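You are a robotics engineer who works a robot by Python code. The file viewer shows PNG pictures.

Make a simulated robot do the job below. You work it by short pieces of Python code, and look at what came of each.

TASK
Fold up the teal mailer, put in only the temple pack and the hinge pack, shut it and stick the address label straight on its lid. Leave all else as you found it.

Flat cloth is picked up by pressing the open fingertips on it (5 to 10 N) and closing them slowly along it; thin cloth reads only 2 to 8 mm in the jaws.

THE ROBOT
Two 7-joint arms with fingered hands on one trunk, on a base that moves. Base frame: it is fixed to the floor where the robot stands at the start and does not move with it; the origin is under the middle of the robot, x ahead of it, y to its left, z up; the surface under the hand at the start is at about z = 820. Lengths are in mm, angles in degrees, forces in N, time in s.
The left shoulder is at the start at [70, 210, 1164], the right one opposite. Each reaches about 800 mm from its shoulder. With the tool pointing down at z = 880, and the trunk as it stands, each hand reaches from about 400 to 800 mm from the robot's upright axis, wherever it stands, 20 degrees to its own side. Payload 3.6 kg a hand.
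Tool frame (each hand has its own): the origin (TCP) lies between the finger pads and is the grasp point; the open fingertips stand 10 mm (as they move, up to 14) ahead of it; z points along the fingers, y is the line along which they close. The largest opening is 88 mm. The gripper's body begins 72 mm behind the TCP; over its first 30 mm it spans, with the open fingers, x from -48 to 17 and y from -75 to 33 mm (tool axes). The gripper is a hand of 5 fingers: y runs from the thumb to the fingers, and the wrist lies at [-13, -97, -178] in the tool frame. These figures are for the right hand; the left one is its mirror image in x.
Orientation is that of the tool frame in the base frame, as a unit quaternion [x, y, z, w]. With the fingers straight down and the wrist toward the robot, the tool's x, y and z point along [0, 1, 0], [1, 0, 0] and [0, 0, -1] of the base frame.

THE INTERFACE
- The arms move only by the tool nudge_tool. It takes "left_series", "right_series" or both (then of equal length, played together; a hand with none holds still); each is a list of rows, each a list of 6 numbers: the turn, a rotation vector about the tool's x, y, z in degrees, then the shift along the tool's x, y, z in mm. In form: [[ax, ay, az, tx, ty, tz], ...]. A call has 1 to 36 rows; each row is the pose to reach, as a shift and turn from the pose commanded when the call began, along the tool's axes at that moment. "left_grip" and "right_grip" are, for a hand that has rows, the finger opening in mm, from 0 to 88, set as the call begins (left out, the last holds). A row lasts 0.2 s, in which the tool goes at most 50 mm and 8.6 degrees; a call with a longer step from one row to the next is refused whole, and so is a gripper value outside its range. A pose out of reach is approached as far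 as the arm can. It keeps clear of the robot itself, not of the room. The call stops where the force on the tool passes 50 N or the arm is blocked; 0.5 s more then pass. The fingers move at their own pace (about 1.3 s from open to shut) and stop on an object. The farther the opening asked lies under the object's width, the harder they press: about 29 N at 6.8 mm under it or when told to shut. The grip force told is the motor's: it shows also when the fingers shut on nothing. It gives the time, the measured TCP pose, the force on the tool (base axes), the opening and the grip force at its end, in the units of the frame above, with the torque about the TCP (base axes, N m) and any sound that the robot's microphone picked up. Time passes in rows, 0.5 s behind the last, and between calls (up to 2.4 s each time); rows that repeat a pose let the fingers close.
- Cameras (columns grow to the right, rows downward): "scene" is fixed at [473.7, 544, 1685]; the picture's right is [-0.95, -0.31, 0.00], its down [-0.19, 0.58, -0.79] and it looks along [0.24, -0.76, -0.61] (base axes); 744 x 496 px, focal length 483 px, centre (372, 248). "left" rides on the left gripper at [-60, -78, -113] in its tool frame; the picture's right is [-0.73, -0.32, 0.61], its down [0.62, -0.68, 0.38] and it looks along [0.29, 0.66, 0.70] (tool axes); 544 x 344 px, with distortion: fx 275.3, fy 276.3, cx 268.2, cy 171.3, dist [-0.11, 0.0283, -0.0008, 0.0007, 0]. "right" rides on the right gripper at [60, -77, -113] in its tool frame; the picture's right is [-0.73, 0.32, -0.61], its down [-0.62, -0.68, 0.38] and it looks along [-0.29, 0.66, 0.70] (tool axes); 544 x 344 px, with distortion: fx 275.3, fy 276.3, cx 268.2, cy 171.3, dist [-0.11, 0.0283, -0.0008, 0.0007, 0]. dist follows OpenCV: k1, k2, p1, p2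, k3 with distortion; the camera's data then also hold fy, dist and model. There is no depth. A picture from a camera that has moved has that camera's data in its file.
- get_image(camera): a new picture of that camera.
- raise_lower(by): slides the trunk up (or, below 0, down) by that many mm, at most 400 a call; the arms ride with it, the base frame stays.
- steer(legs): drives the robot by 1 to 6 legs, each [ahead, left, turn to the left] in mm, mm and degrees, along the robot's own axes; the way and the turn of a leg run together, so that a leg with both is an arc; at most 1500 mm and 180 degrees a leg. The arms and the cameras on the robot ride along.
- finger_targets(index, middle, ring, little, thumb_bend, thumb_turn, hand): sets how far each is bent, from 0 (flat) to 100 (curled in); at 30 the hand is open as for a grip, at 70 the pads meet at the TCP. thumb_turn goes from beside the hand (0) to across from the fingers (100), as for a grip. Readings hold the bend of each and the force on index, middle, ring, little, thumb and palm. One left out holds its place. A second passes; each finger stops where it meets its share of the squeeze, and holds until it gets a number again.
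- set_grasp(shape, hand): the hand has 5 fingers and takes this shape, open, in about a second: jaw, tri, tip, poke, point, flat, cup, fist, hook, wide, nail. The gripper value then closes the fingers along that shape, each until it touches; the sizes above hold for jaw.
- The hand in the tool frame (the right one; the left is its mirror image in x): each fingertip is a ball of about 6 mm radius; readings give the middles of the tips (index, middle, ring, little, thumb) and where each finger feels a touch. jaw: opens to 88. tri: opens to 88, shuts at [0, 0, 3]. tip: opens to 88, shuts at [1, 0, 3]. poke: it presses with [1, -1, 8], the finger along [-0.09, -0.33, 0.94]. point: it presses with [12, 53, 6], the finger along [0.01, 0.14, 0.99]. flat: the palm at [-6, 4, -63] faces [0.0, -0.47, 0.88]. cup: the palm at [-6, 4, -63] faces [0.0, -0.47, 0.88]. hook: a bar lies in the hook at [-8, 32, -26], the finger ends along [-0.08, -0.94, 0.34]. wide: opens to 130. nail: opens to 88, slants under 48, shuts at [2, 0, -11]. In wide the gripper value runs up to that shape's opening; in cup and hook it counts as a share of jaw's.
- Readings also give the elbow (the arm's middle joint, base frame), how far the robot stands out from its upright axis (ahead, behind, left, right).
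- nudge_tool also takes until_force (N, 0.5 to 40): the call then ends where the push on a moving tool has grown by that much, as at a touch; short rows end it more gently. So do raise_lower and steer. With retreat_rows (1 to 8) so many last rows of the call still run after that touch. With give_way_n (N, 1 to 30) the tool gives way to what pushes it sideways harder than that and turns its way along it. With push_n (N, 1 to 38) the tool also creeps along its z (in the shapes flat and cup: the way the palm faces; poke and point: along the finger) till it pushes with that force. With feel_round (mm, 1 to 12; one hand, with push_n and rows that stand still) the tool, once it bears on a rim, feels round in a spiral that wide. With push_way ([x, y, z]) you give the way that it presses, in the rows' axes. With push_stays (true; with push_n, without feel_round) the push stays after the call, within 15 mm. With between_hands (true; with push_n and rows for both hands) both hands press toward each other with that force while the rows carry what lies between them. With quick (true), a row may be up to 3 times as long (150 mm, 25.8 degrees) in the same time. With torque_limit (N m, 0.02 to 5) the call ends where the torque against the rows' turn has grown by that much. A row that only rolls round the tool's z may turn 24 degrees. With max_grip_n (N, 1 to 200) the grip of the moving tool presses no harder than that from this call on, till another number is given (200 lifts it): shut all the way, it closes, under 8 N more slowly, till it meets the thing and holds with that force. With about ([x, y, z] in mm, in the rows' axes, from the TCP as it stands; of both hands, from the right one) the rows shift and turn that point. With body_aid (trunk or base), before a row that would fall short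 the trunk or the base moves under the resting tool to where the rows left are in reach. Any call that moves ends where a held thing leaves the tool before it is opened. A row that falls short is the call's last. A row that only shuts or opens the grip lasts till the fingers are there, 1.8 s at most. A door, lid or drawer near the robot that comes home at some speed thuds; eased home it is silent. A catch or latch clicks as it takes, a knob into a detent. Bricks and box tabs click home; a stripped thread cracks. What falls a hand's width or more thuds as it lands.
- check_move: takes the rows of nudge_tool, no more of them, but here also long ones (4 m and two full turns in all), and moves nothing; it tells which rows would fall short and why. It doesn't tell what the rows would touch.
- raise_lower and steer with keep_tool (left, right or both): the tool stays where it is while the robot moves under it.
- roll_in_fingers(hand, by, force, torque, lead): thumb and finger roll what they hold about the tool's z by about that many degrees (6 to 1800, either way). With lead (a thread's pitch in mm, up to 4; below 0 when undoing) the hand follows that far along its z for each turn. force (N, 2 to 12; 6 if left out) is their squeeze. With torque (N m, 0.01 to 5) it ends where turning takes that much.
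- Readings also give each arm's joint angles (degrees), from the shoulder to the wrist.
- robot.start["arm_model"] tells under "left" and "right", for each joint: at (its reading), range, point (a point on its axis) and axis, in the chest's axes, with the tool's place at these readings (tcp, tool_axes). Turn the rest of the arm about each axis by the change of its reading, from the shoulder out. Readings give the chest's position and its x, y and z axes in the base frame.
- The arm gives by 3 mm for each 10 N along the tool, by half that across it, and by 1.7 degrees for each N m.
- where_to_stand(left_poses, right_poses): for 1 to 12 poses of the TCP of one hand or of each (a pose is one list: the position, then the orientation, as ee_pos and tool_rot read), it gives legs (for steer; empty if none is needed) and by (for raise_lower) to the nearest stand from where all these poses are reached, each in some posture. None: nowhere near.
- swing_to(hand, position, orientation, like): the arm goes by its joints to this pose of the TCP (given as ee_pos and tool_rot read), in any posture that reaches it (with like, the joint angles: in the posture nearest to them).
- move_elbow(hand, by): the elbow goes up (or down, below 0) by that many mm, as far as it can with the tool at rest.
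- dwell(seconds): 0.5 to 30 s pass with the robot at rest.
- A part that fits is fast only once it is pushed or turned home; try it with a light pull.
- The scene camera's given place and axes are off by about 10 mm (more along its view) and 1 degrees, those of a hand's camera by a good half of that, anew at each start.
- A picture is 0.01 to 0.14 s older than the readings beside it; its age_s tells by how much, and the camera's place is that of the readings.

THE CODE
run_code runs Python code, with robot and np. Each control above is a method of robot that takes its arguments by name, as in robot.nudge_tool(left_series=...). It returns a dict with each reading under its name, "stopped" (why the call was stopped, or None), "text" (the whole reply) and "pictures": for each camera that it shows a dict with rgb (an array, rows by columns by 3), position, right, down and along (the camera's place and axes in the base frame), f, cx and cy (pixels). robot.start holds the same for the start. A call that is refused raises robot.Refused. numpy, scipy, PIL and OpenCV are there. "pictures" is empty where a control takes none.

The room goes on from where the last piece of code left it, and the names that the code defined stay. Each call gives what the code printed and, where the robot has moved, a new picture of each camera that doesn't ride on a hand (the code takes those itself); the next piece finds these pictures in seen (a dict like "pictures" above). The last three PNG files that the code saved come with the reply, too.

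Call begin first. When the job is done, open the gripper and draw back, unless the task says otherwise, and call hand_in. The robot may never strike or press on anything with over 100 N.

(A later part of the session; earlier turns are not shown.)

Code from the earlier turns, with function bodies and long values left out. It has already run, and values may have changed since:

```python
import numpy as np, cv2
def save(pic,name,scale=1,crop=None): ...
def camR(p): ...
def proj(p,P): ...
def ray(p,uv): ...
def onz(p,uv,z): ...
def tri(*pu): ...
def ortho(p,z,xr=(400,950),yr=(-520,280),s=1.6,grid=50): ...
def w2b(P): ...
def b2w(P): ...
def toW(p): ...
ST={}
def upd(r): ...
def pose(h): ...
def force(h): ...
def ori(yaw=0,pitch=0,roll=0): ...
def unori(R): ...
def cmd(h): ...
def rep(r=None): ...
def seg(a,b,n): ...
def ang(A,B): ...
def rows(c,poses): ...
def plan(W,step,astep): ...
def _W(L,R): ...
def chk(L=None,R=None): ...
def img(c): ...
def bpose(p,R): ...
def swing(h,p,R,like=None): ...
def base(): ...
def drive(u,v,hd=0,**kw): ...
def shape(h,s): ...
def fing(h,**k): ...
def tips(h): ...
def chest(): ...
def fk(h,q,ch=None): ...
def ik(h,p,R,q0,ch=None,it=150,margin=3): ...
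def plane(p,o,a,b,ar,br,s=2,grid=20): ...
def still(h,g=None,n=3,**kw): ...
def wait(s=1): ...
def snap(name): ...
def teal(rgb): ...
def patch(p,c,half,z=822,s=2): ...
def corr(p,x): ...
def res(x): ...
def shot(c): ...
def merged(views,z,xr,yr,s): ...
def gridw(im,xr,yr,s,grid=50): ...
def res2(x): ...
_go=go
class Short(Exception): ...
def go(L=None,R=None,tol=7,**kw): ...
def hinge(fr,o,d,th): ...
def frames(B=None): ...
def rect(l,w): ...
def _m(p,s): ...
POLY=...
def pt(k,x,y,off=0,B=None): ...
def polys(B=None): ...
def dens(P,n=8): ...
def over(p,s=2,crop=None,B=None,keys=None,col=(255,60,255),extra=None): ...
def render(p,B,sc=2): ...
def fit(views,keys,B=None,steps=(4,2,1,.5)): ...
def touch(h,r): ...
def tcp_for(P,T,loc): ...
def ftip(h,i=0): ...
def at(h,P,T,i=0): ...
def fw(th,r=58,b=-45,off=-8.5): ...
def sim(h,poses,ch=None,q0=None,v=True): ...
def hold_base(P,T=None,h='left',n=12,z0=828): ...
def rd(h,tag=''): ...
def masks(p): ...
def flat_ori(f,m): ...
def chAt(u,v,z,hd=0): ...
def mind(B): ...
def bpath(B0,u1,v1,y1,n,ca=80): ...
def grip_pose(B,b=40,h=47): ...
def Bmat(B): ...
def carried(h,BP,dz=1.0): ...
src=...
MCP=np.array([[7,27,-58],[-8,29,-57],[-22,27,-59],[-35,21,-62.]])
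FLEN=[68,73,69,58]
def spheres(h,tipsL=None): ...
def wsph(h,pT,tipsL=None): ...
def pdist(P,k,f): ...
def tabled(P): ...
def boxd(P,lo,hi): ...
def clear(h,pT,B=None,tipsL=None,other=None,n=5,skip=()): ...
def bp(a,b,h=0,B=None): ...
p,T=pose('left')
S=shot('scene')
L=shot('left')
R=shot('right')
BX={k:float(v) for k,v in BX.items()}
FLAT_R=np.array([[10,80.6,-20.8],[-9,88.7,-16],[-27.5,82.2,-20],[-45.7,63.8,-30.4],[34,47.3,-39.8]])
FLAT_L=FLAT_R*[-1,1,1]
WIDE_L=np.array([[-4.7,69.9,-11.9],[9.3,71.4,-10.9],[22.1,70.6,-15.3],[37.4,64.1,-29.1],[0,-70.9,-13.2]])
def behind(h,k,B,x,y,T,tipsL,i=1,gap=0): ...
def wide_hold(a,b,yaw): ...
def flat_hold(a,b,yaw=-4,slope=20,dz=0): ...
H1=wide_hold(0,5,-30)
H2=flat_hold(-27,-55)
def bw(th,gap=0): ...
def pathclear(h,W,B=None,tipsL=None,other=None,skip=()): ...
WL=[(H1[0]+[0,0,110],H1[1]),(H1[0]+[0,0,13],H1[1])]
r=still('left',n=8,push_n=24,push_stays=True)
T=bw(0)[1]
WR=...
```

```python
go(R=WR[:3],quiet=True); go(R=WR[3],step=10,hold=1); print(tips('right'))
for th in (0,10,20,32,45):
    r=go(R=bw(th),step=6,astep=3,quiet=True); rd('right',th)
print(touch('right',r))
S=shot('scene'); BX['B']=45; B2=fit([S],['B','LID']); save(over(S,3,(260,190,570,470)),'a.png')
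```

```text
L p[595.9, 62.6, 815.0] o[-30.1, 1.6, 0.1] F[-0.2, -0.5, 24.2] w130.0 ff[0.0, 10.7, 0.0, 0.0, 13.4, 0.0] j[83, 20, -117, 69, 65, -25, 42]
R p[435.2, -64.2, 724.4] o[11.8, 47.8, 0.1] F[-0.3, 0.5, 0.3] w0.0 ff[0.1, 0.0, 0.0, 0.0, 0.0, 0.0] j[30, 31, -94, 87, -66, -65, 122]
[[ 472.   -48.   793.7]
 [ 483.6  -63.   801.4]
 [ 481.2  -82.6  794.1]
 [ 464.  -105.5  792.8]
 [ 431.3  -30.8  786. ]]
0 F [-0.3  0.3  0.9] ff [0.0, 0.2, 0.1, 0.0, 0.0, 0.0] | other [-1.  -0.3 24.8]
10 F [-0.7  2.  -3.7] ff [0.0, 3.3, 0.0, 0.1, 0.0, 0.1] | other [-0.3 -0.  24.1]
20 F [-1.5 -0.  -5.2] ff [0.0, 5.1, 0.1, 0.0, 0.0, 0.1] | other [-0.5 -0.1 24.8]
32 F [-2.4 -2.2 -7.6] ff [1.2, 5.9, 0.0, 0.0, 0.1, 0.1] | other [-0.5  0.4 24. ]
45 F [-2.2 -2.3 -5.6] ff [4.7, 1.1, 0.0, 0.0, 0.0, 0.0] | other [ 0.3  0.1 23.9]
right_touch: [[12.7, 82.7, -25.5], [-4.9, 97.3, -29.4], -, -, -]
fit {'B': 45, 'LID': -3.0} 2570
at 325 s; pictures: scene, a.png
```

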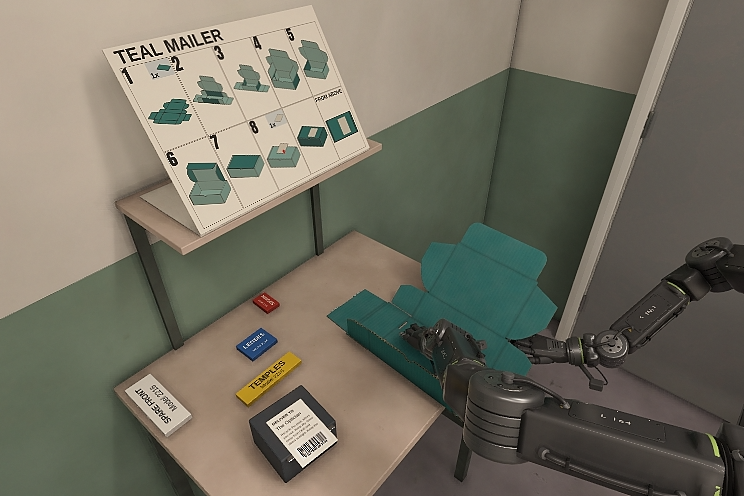

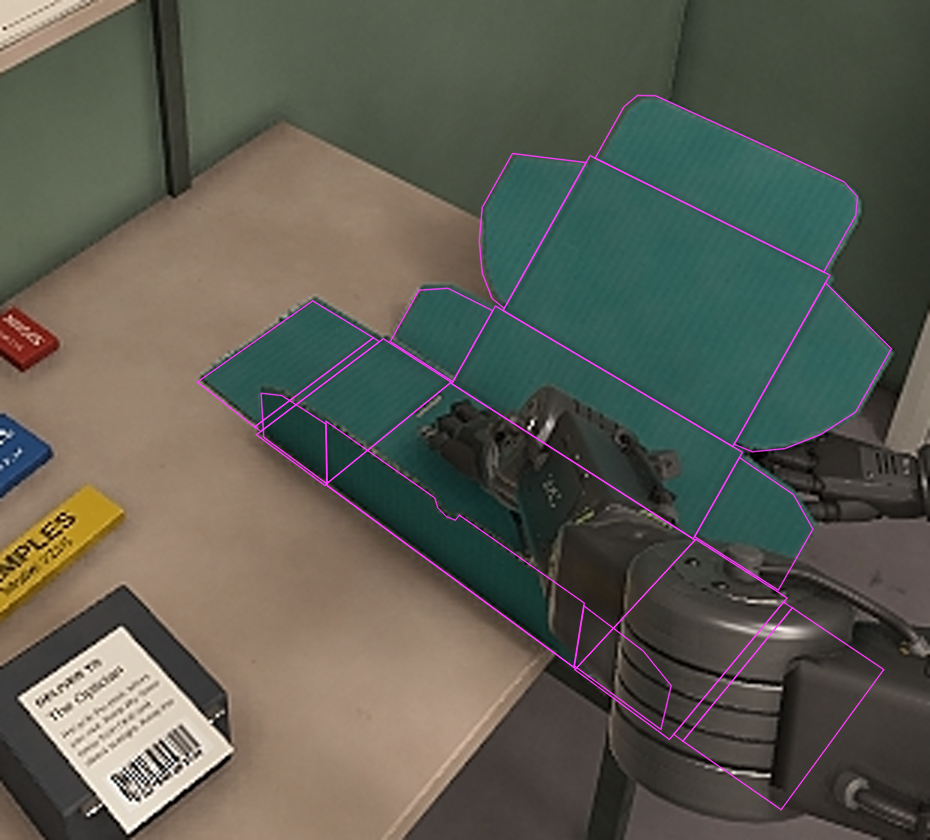

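```python
CR=(260,160,570,470)
for th in (60,75,88,98):
    r=go(R=bw(th),step=6,astep=3,quiet=True); rd('right',th)
S=shot('scene'); BX['B']=98; B2=fit([S],['B','LID','u','v','yaw']); save(over(S,3,CR,B2),'l.png')
go(R=[bw(th) for th in (85,70,55,45)],step=8,astep=4,quiet=True); rd('right')
p,T=cmd('left'); go(L=[(p+[0,0,25],T),(p+[-40,30,120],T)],step=20,quiet=True)
shape('left','flat'); wait(1.5)
S=shot('scene');L=shot('left'); BX['B']=58; BX=fit([S,L],['B','LID','u','v','yaw']); BX={k:float(v) for k,v in BX.items()}; save(over(S,3,CR),'a.png'); save(over(L),'r.png')
```

```text
60 F [-1.4 -3.6 -5.8] ff [6.6, 0.0, 0.0, 0.0, 0.1, 0.0] | other [-1.5  1.4 25. ]
75 F [ 0.4 -4.1 -1.9] ff [4.0, 0.1, 0.0, 0.0, 0.0, 0.1] | other [-0.5  1.1 24. ]
88 F [ 1.6 -4.9  1.2] ff [3.7, 0.0, 0.1, 0.1, 0.1, 0.0] | other [-0.4  2.7 23.9]
98 F [ 0.2 -3.6 -0.7] ff [3.3, 0.0, 0.0, 0.0, 0.0, 0.1] | other [-0.2  1.4 23.7]
fit {'B': 98, 'LID': 0.0, 'u': 588.5, 'v': 68.5, 'yaw': -93.2} 2479
 F [ 0.3  0.1 -0.4] ff [0.0, 0.0, 0.0, 0.0, 0.0, 0.0] | other [-0.3  0.5 24.4]
left flat [[-9.2, 80.2, -20.1], [8.9, 87.4, -14.7], [26.8, 82.3, -19.7], [45.3, 63.9, -30.8], [-44.9, 41.0, -38.1]] [1.0, 2.0, 0.0, 0.0, 33.0, 9.0]
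fit {'B': 58, 'LID': 1.0, 'u': 589.0, 'v': 61.5, 'yaw': -92.4} 2941
at 337 s; pictures: scene, l.png, a.png, r.png
```

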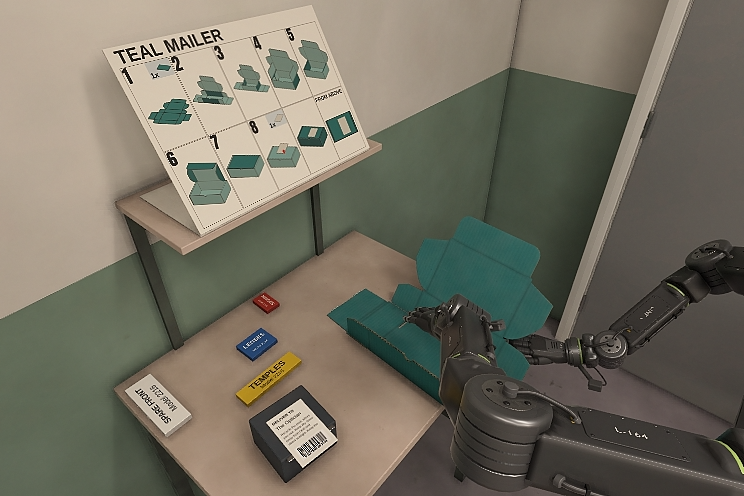

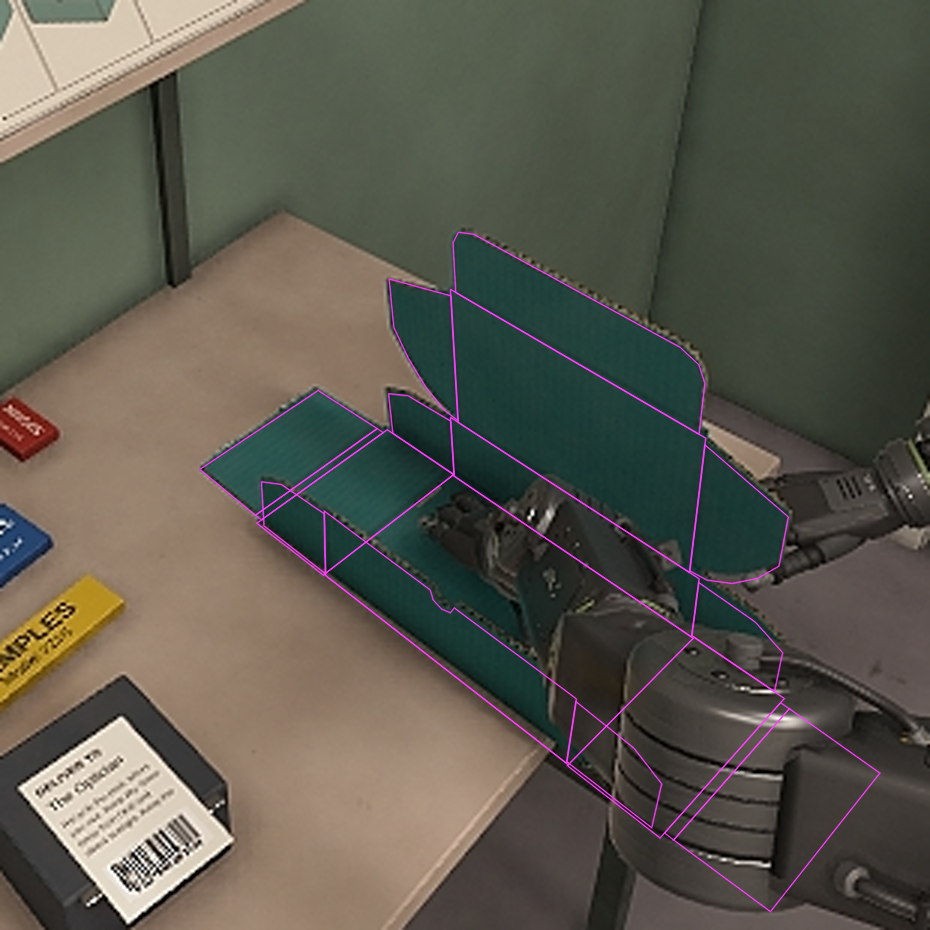

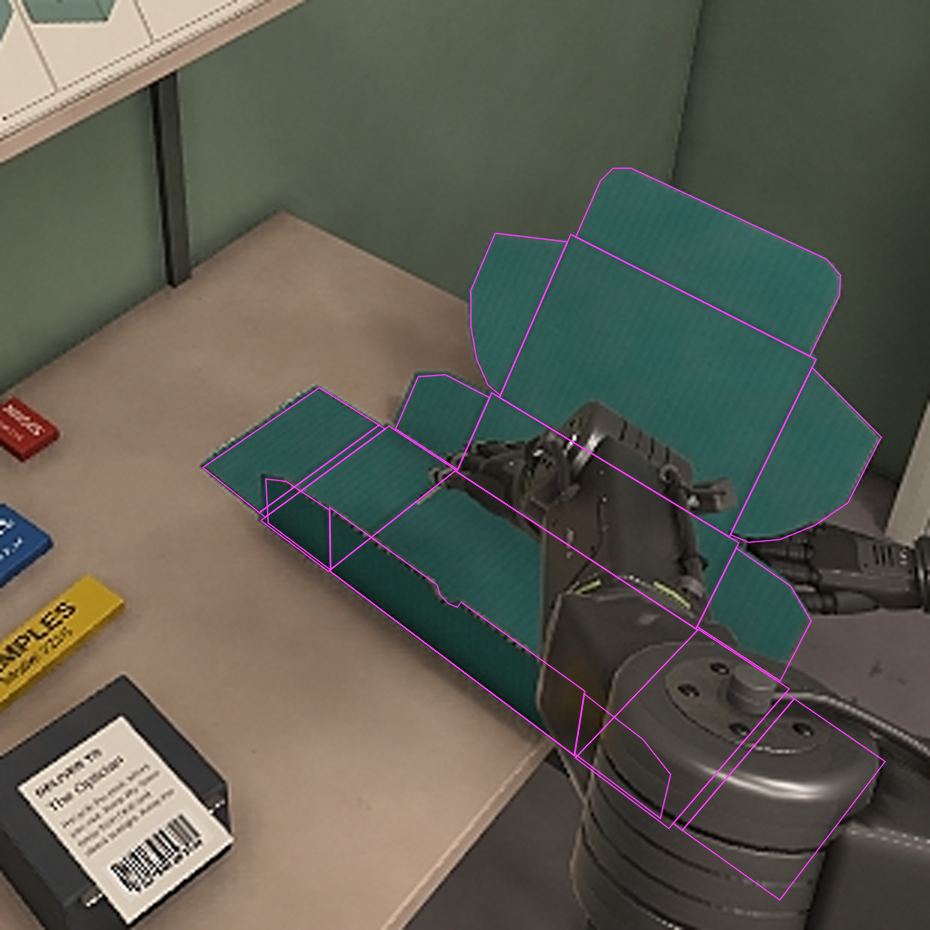

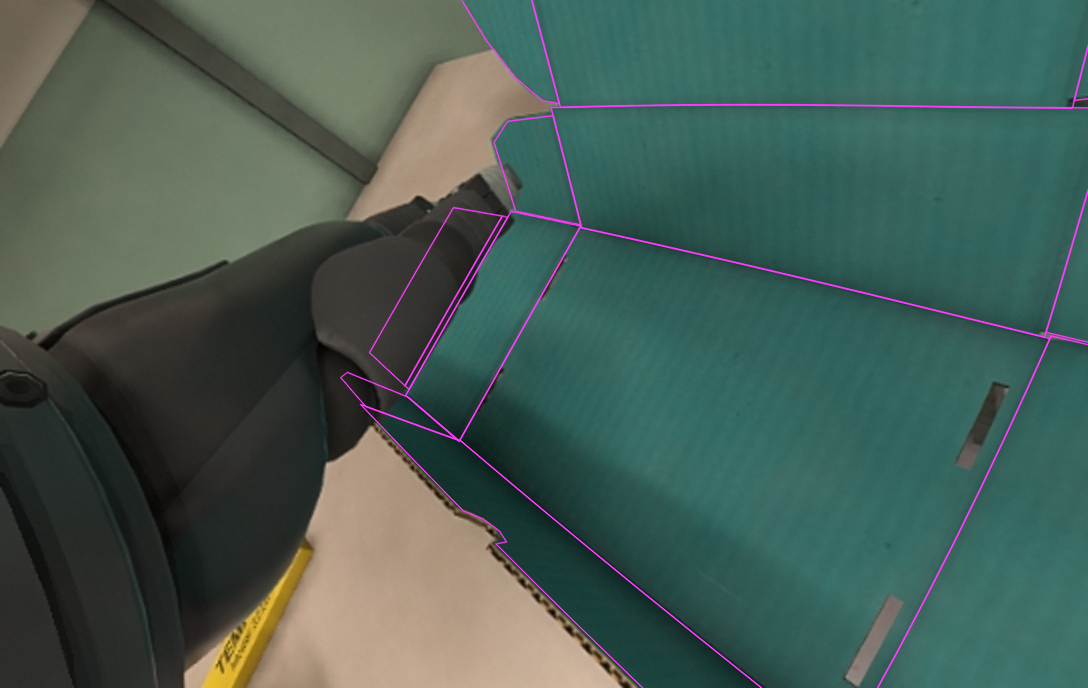

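```python
H2=flat_hold(-25,-45,yaw=BX['yaw']+90-2,slope=20)
WL=[(H2[0]+[0,0,90],H2[1]),(H2[0]+[0,0,10],H2[1])]
pathclear('left',WL); print(clear('left',H2,dict(BX,B=133),FLAT_L,wsph('right',bw(133),FLAT_R)[0],n=10)); chk(L=WL)
go(L=WL,hold=1,step=20,quiet=True); print(tips('left'))
r=_go(L=(H2[0]-[0,0,8],H2[1]),step=2,until_force=3,quiet=True)
r=still('left',n=8,push_n=18,push_stays=True,push_way=(H2[1].T@[0,0,-1]).tolist()); rep(r); print(tips('left'),touch('left',r))
S=shot('scene'); save(over(S,3,CR),'a.png')
```

```text
path left ((5, 'lT', 'F'), [461.0, 86.0, 805.0])
[(0, 'mT', 'base'), (2, 'mT', 'table'), (3, 'rT', 'base'), (4, 'iT', 'base'), (5, 'iT', 'table'), (5, 'rT', 'table'), (6, 'lT', 'F'), (6, 'm', 'base'), (7, 'l', 'F'), (8, 'm', 'table')]
every row is in reach
left fingertips at the last pose, as now bent (base frame): [[517.0, -154.0, 842.0], [533.0, -141.0, 840.0], [535.0, -122.0, 842.0], [526.0, -96.0, 849.0], [472.0, -157.0, 855.0]]
[[532.7  69.3 842.7]
 [542.9  87.5 841.2]
 [536.9 105.8 842.3]
 [518.3 127.  849.6]
 [494.3  47.7 855. ]]
STOP: stopped in row 11 (left hand): the force on the tool changed by as much as was asked; the commanded pose now lies on the row's line, as far along as the tool got
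L p[460.2, 85.7, 791.9] o[-4.3, 11.9, 0.1] F[-0.4, -0.7, 2.2] w0.2 ff[0.1, 1.6, 0.6, 0.0, 0.0, 0.0] j[72, 32, -116, 109, 7, -67, 106]
R p[443.2, -80.4, 782.7] o[30.9, 35.6, 0.2] F[0.4, -0.8, 0.4] w80.6 ff[0.0, 0.0, 0.0, 0.1, 0.0, 0.0] j[43, 48, -95, 106, -50, -37, 111]
L p[461.0, 85.0, 783.4] o[-4.3, 14.0, -0.1] F[-3.1, 0.1, 14.6] w0.2 ff[4.5, 7.7, 2.4, 0.0, 0.0, 0.1] j[70, 32, -116, 108, 3, -68, 108]
R p[441.9, -81.2, 784.1] o[30.8, 35.8, 0.0] F[-0.6, -0.7, -0.4] w80.6 ff[0.0, 0.0, 0.0, 0.0, 0.0, 0.0] j[43, 48, -95, 106, -50, -37, 111]
[[534.4  70.1 827.1]
 [546.   87.8 826.4]
 [539.8 107.7 826.5]
 [518.9 127.5 828.7]
 [494.6  48.2 833.5]] left_touch: [[-9.8, 82.2, -19.9], [9.6, 92.0, -18.3], [28.2, 83.9, -19.0], -, -]
at 344 s; pictures: scene, a.png
```

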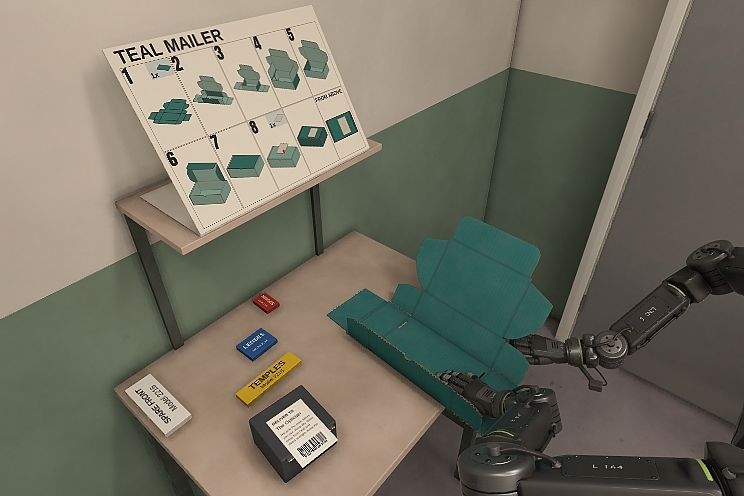

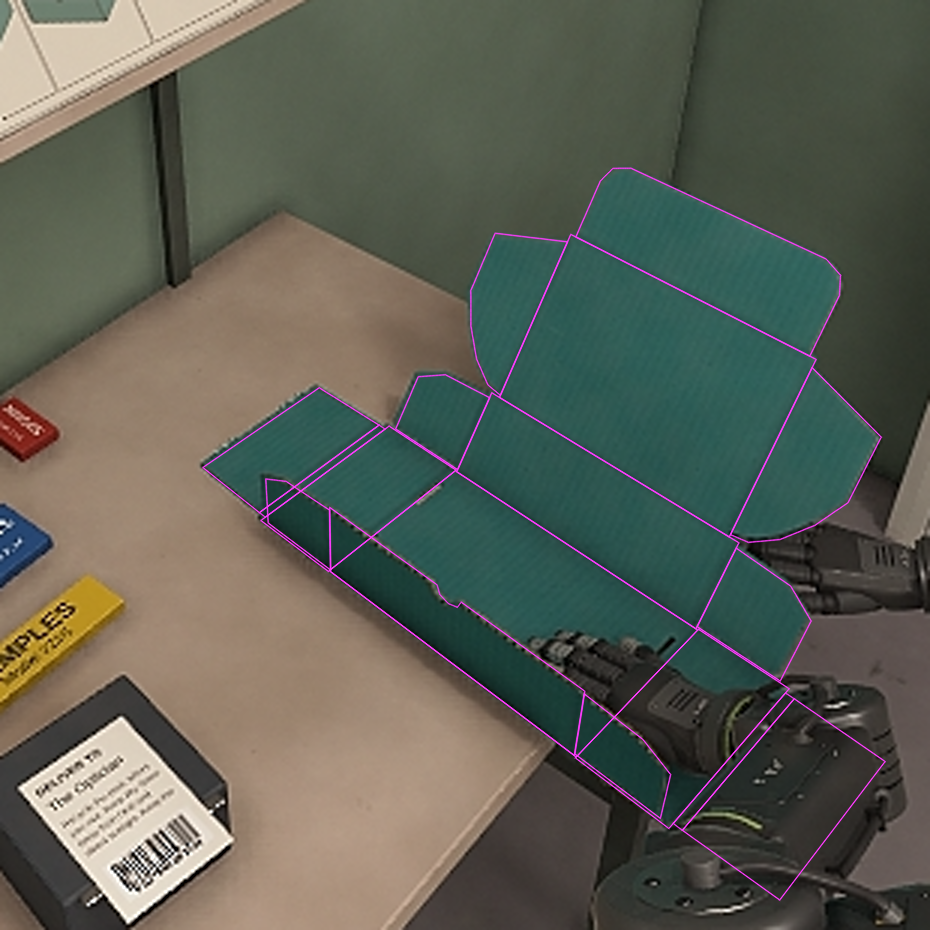

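```python
go(R=[bw(th) for th in (55,70,85)],step=8,astep=4,quiet=True); rd('right',85)
for th in (100,112,122,130):
    r=go(R=bw(th),step=6,astep=3,quiet=True); rd('right',th)
S=shot('scene'); B2=fit([S],['B','LID','u','v','yaw'],dict(BX,B=130)); save(over(S,3,CR,B2),'l.png')
go(R=[bw(th) for th in (115,100,85,70)],step=8,astep=4,quiet=True); rd('right'); wait(1)
S=shot('scene');L=shot('left'); BX['B']=87; BX=fit([S,L],['B','LID','u','v','yaw']); BX={k:float(v) for k,v in BX.items()}; save(over(S,3,CR),'a.png'); save(over(L),'r.png')
```

```text
85 F [ 1.5 -1.9 -1.3] ff [2.4, 0.1, 0.0, 0.0, 0.0, 0.0] | other [ 1.7  1.6 18.9]
100 F [-0.7 -3.1 -0.9] ff [2.8, 0.1, 0.0, 0.0, 0.1, 0.0] | other [ 1.   0.4 19. ]
112 F [-0.4 -3.   2.1] ff [2.8, 0.1, 0.1, 0.0, 0.0, 0.0] | other [ 1.2  0.8 19.7]
122 F [-0.  -2.2  3.5] ff [3.2, 0.0, 0.1, 0.1, 0.1, 0.0] | other [ 0.1  1.8 17.9]
130 F [-0.5 -3.2  2. ] ff [3.8, 0.0, 0.1, 0.0, 0.0, 0.1] | other [-0.9  1.  16.8]
fit {'B': 139.0, 'LID': -1.0, 'u': 591.0, 'v': 59.0, 'yaw': -92.4} 2408
 F [0.5 0.2 0.3] ff [0.0, 0.0, 0.1, 0.1, 0.1, 0.0] | other [-0.2  1.1 16.3]
fit {'B': 87, 'LID': -3.0, 'u': 591.0, 'v': 62.0, 'yaw': -92.4} 5095
at 354 s; pictures: scene, l.png, a.png, r.png
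```

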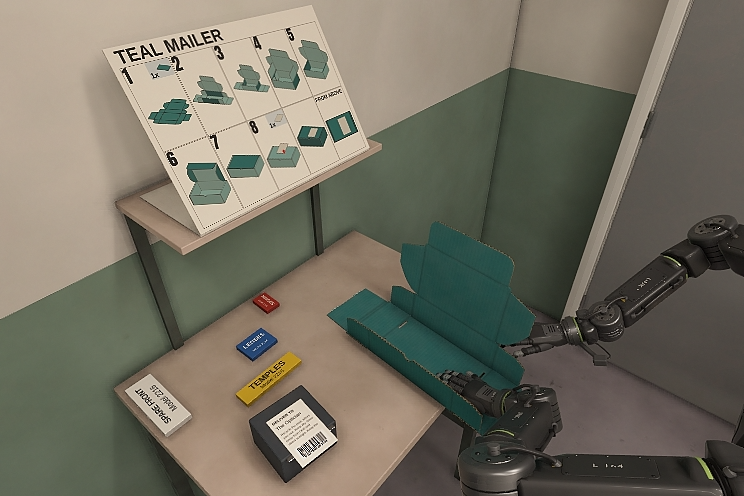

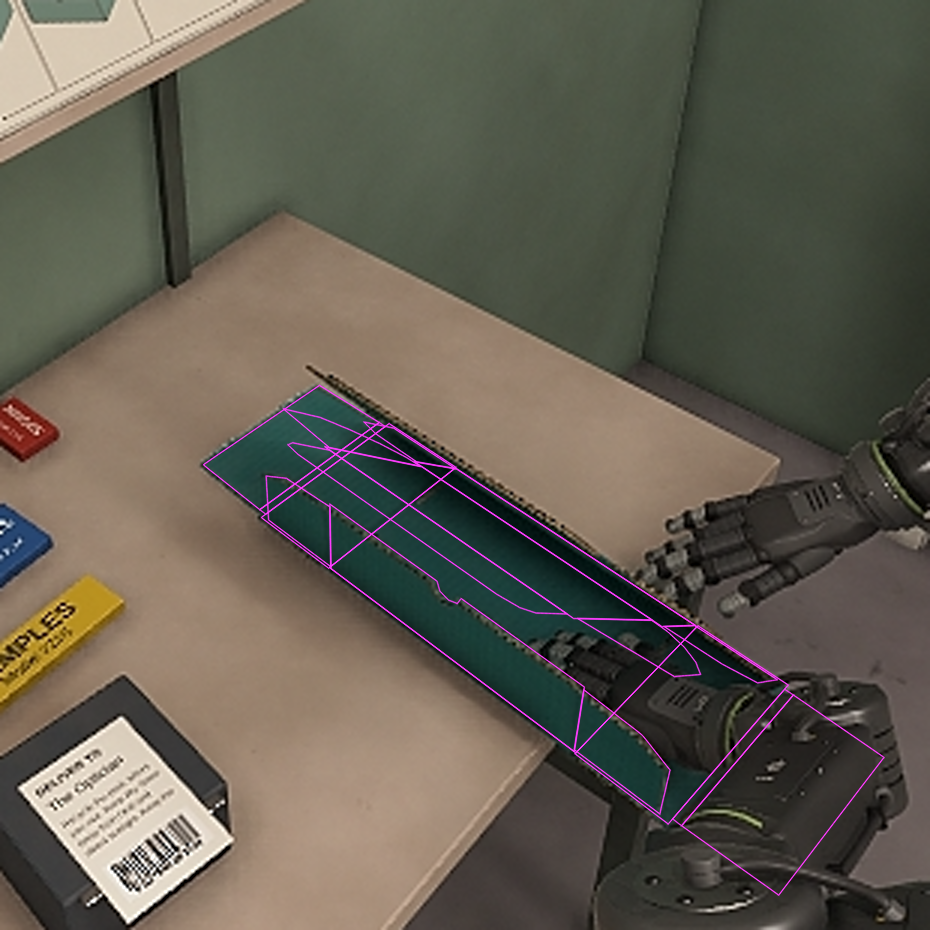

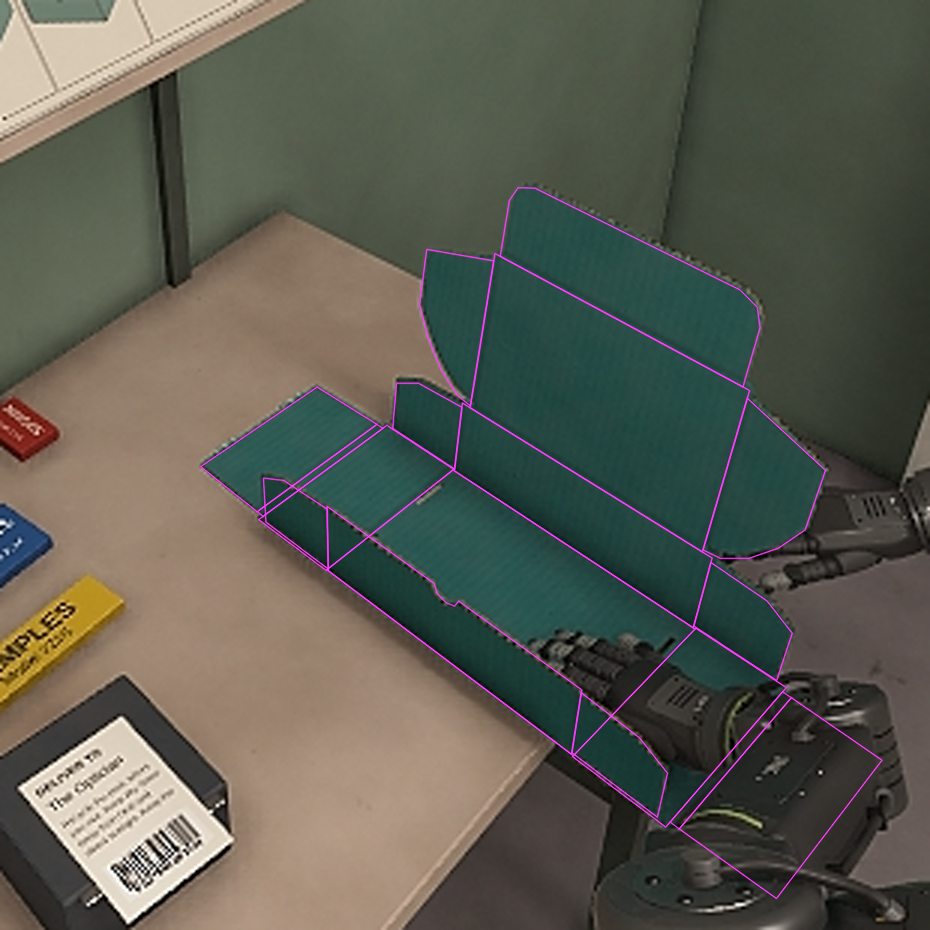

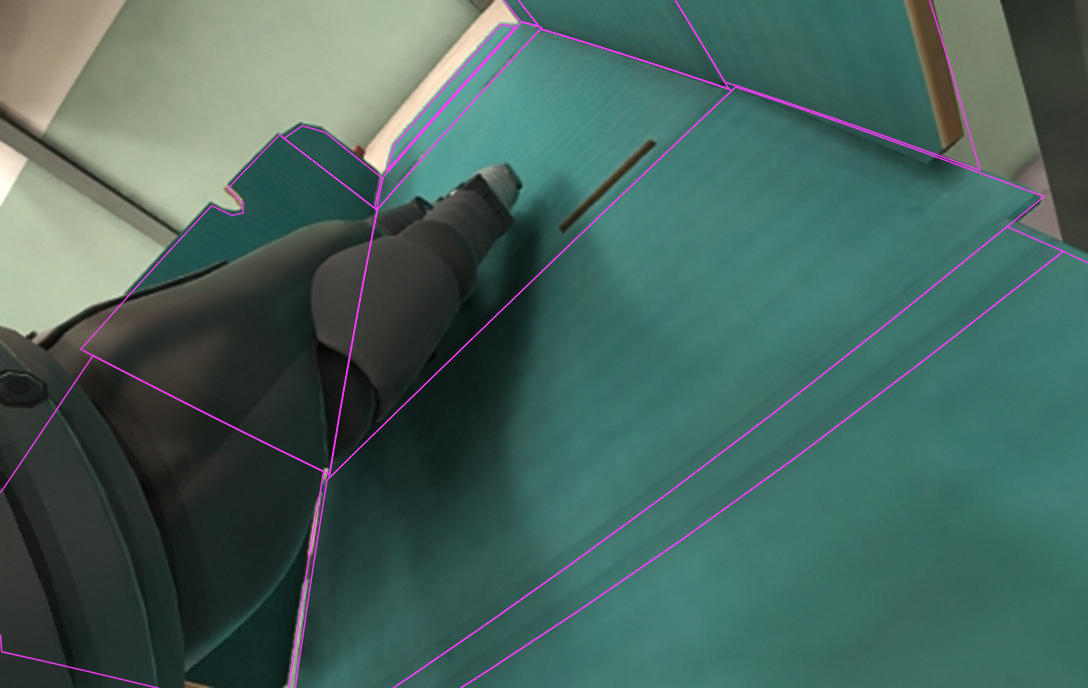

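```python
go(R=[bw(th) for th in (85,100,112,124,134)],step=8,astep=4,hold=1,quiet=True); rd('right',134)
go(R=[bw(th) for th in (120,105,90,72)],step=8,astep=4,quiet=True)
p,T=cmd('left'); go(L=[(p+[0,0,22],T),(p+[-10,0,120],T)],step=15,quiet=True)
p,T=cmd('right'); go(R=(p+[-20,-50,40],T),quiet=True)
S=shot('scene');L=shot('left');R=shot('right'); BX['LID']=-1; BX=fit([S,L,R],['B','u','v','yaw','LID']); BX={k:float(v) for k,v in BX.items()}; save(over(S,3,CR),'a.png'); save(over(L),'l.png'); save(over(R),'r.png'); rep()
```

```text
134 F [ 1.1 -2.2  1. ] ff [3.4, 0.0, 0.0, 0.0, 0.1, 0.1] | other [ 0.8  0.4 19.6]
fit {'B': 87.0, 'u': 575.5, 'v': 67.0, 'yaw': -91.0, 'LID': 7} 5310
L p[455.0, 85.0, 898.5] o[-4.3, 11.4, -0.1] F[-0.8, -0.2, 0.0] w0.0 ff[0.0, 0.0, 0.0, 0.1, 0.1, 0.0] j[83, 37, -110, 123, 20, -74, 99]
R p[421.9, -130.9, 855.1] o[40.7, 26.2, -0.1] F[0.4, -0.4, -0.1] w80.6 ff[0.0, 0.0, 0.0, 0.0, 0.1, 0.0] j[61, 64, -102, 120, -22, -21, 90]
at 365 s; pictures: scene, a.png, l.png, r.png
```

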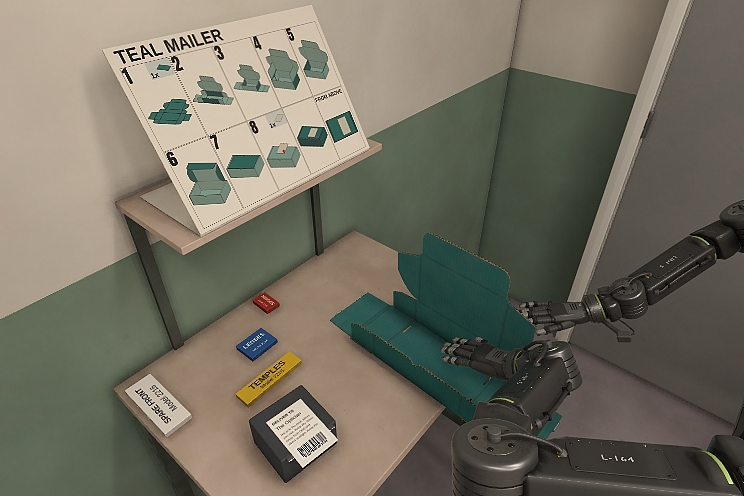

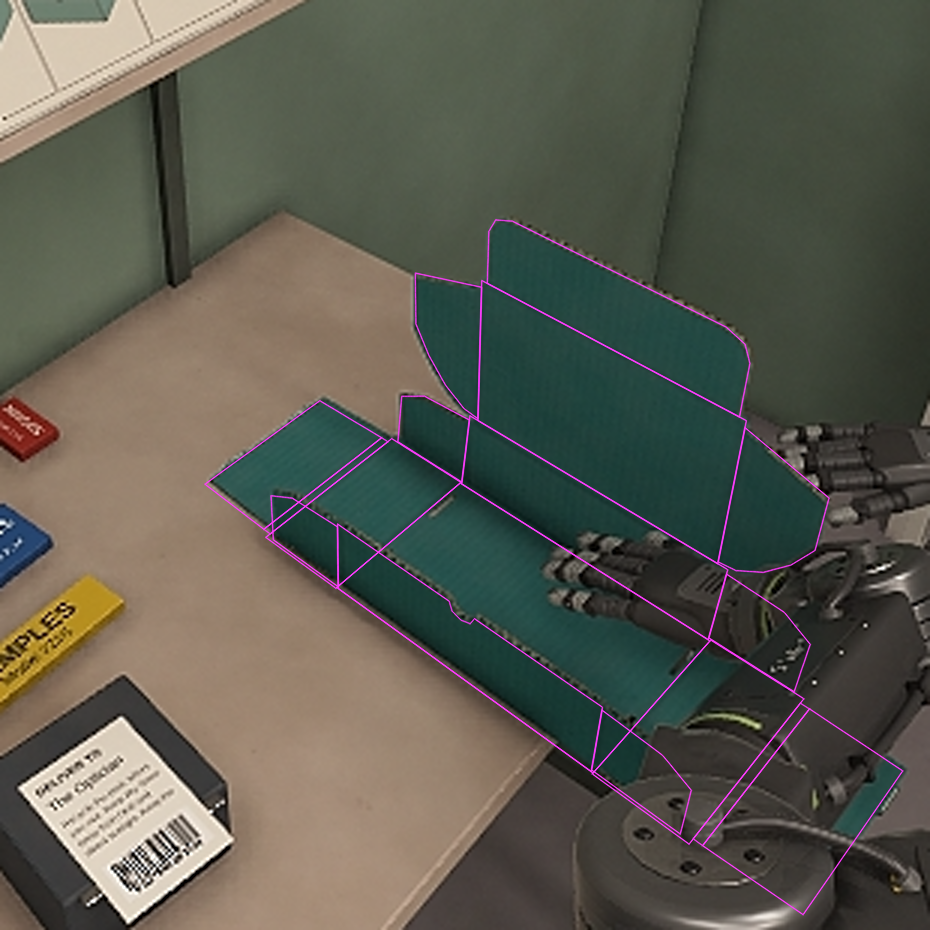

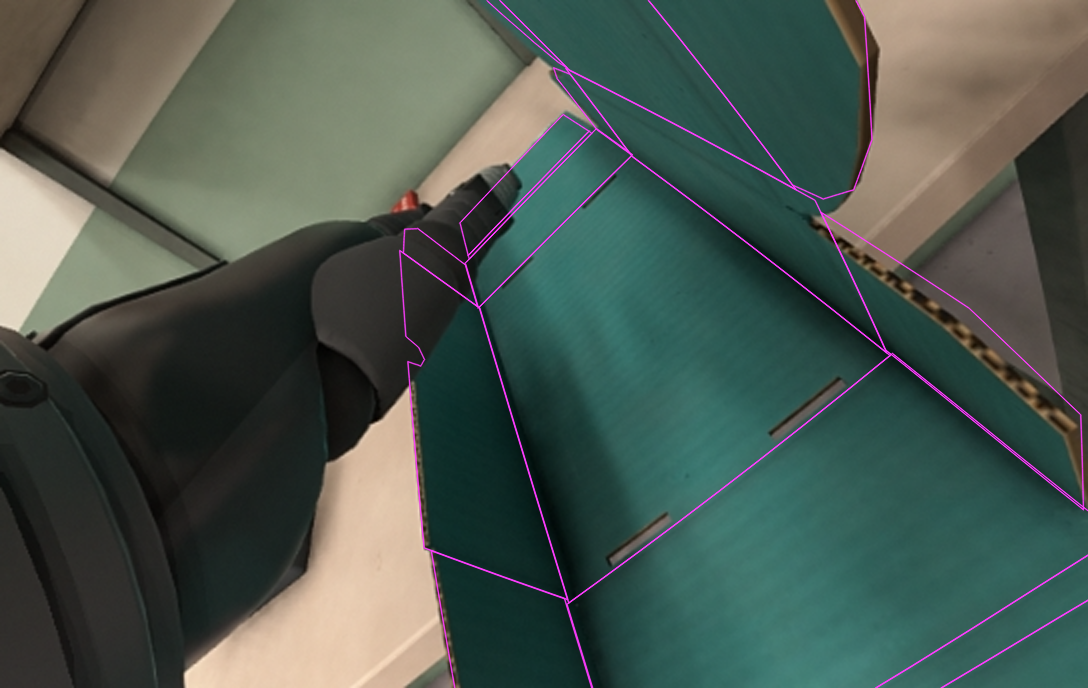

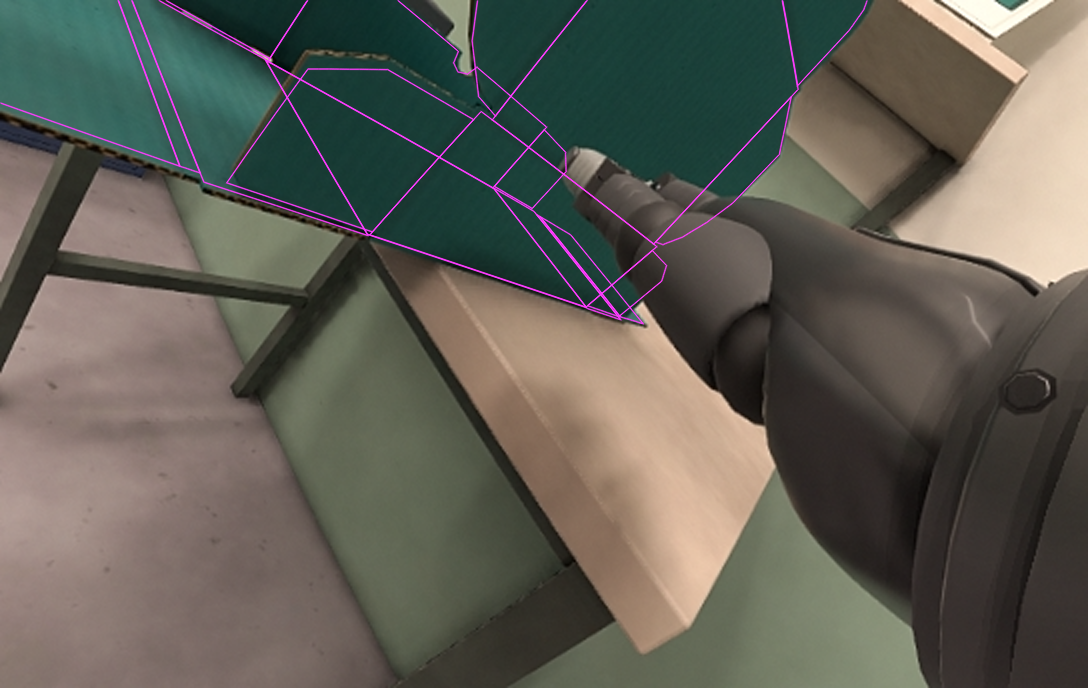

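```python
go(L=([560,190,960],ori(-45,0)),quiet=True)
p,T=cmd('right'); go(R=([400,-150,930],ori(20,5)),quiet=True)
shape('left','jaw'); shape('right','point'); fing('right',thumb_turn=0,thumb_bend=100); wait(2); print(ST['right_fingertips'])
PT_R=np.array(ST['right_fingertips']); JAW_L=np.array(ST['left_fingertips'])
S=shot('scene');L=shot('left');R=shot('right'); BX.update(B=91,LID=1); BX=fit([S,L,R],['u','v','yaw','B']); BX={k:float(v) for k,v in BX.items()}; save(over(S,3,CR),'a.png'); save(over(L),'l.png'); save(over(R),'r.png')
```

```text
left jaw [[-5.1, 46.8, 2.4], [8.8, 53.1, 3.2], [22.7, 55.7, -1.6], [37.7, 51.2, -18.2], [-6.2, -45.4, 3.1]] [32.0, 28.0, 25.0, 25.0, 33.0, 89.0]
right point [[12.3, 56.4, -1.5], [-8.1, -5.7, -46.8], [-21.3, -7.8, -49.7], [-31.6, -8.6, -48.9], [15.1, 28.1, -22.5]] [26.0, 98.0, 98.0, 95.0, 97.0, 59.0]
right [[12.1, 52.2, 0.9], [-8.3, -5.9, -48.4], [-20.8, -7.8, -50.9], [-32.0, -10.0, -54.8], [20.8, 29.9, -29.7]] [29.0, 100.0, 99.0, 99.0, 100.0, 80.0] [0.0, 0.0, 0.0, 0.1, 0.1, 0.1]
[[12.1, 52.2, 0.9], [-8.3, -5.9, -48.4], [-20.8, -7.8, -50.9], [-32.0, -10.0, -54.8], [20.8, 29.9, -29.7]]
fit {'u': 573.5, 'v': 65.0, 'yaw': -90.8, 'B': 91} 4710
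at 373 s; pictures: scene, a.png, l.png, r.png
```

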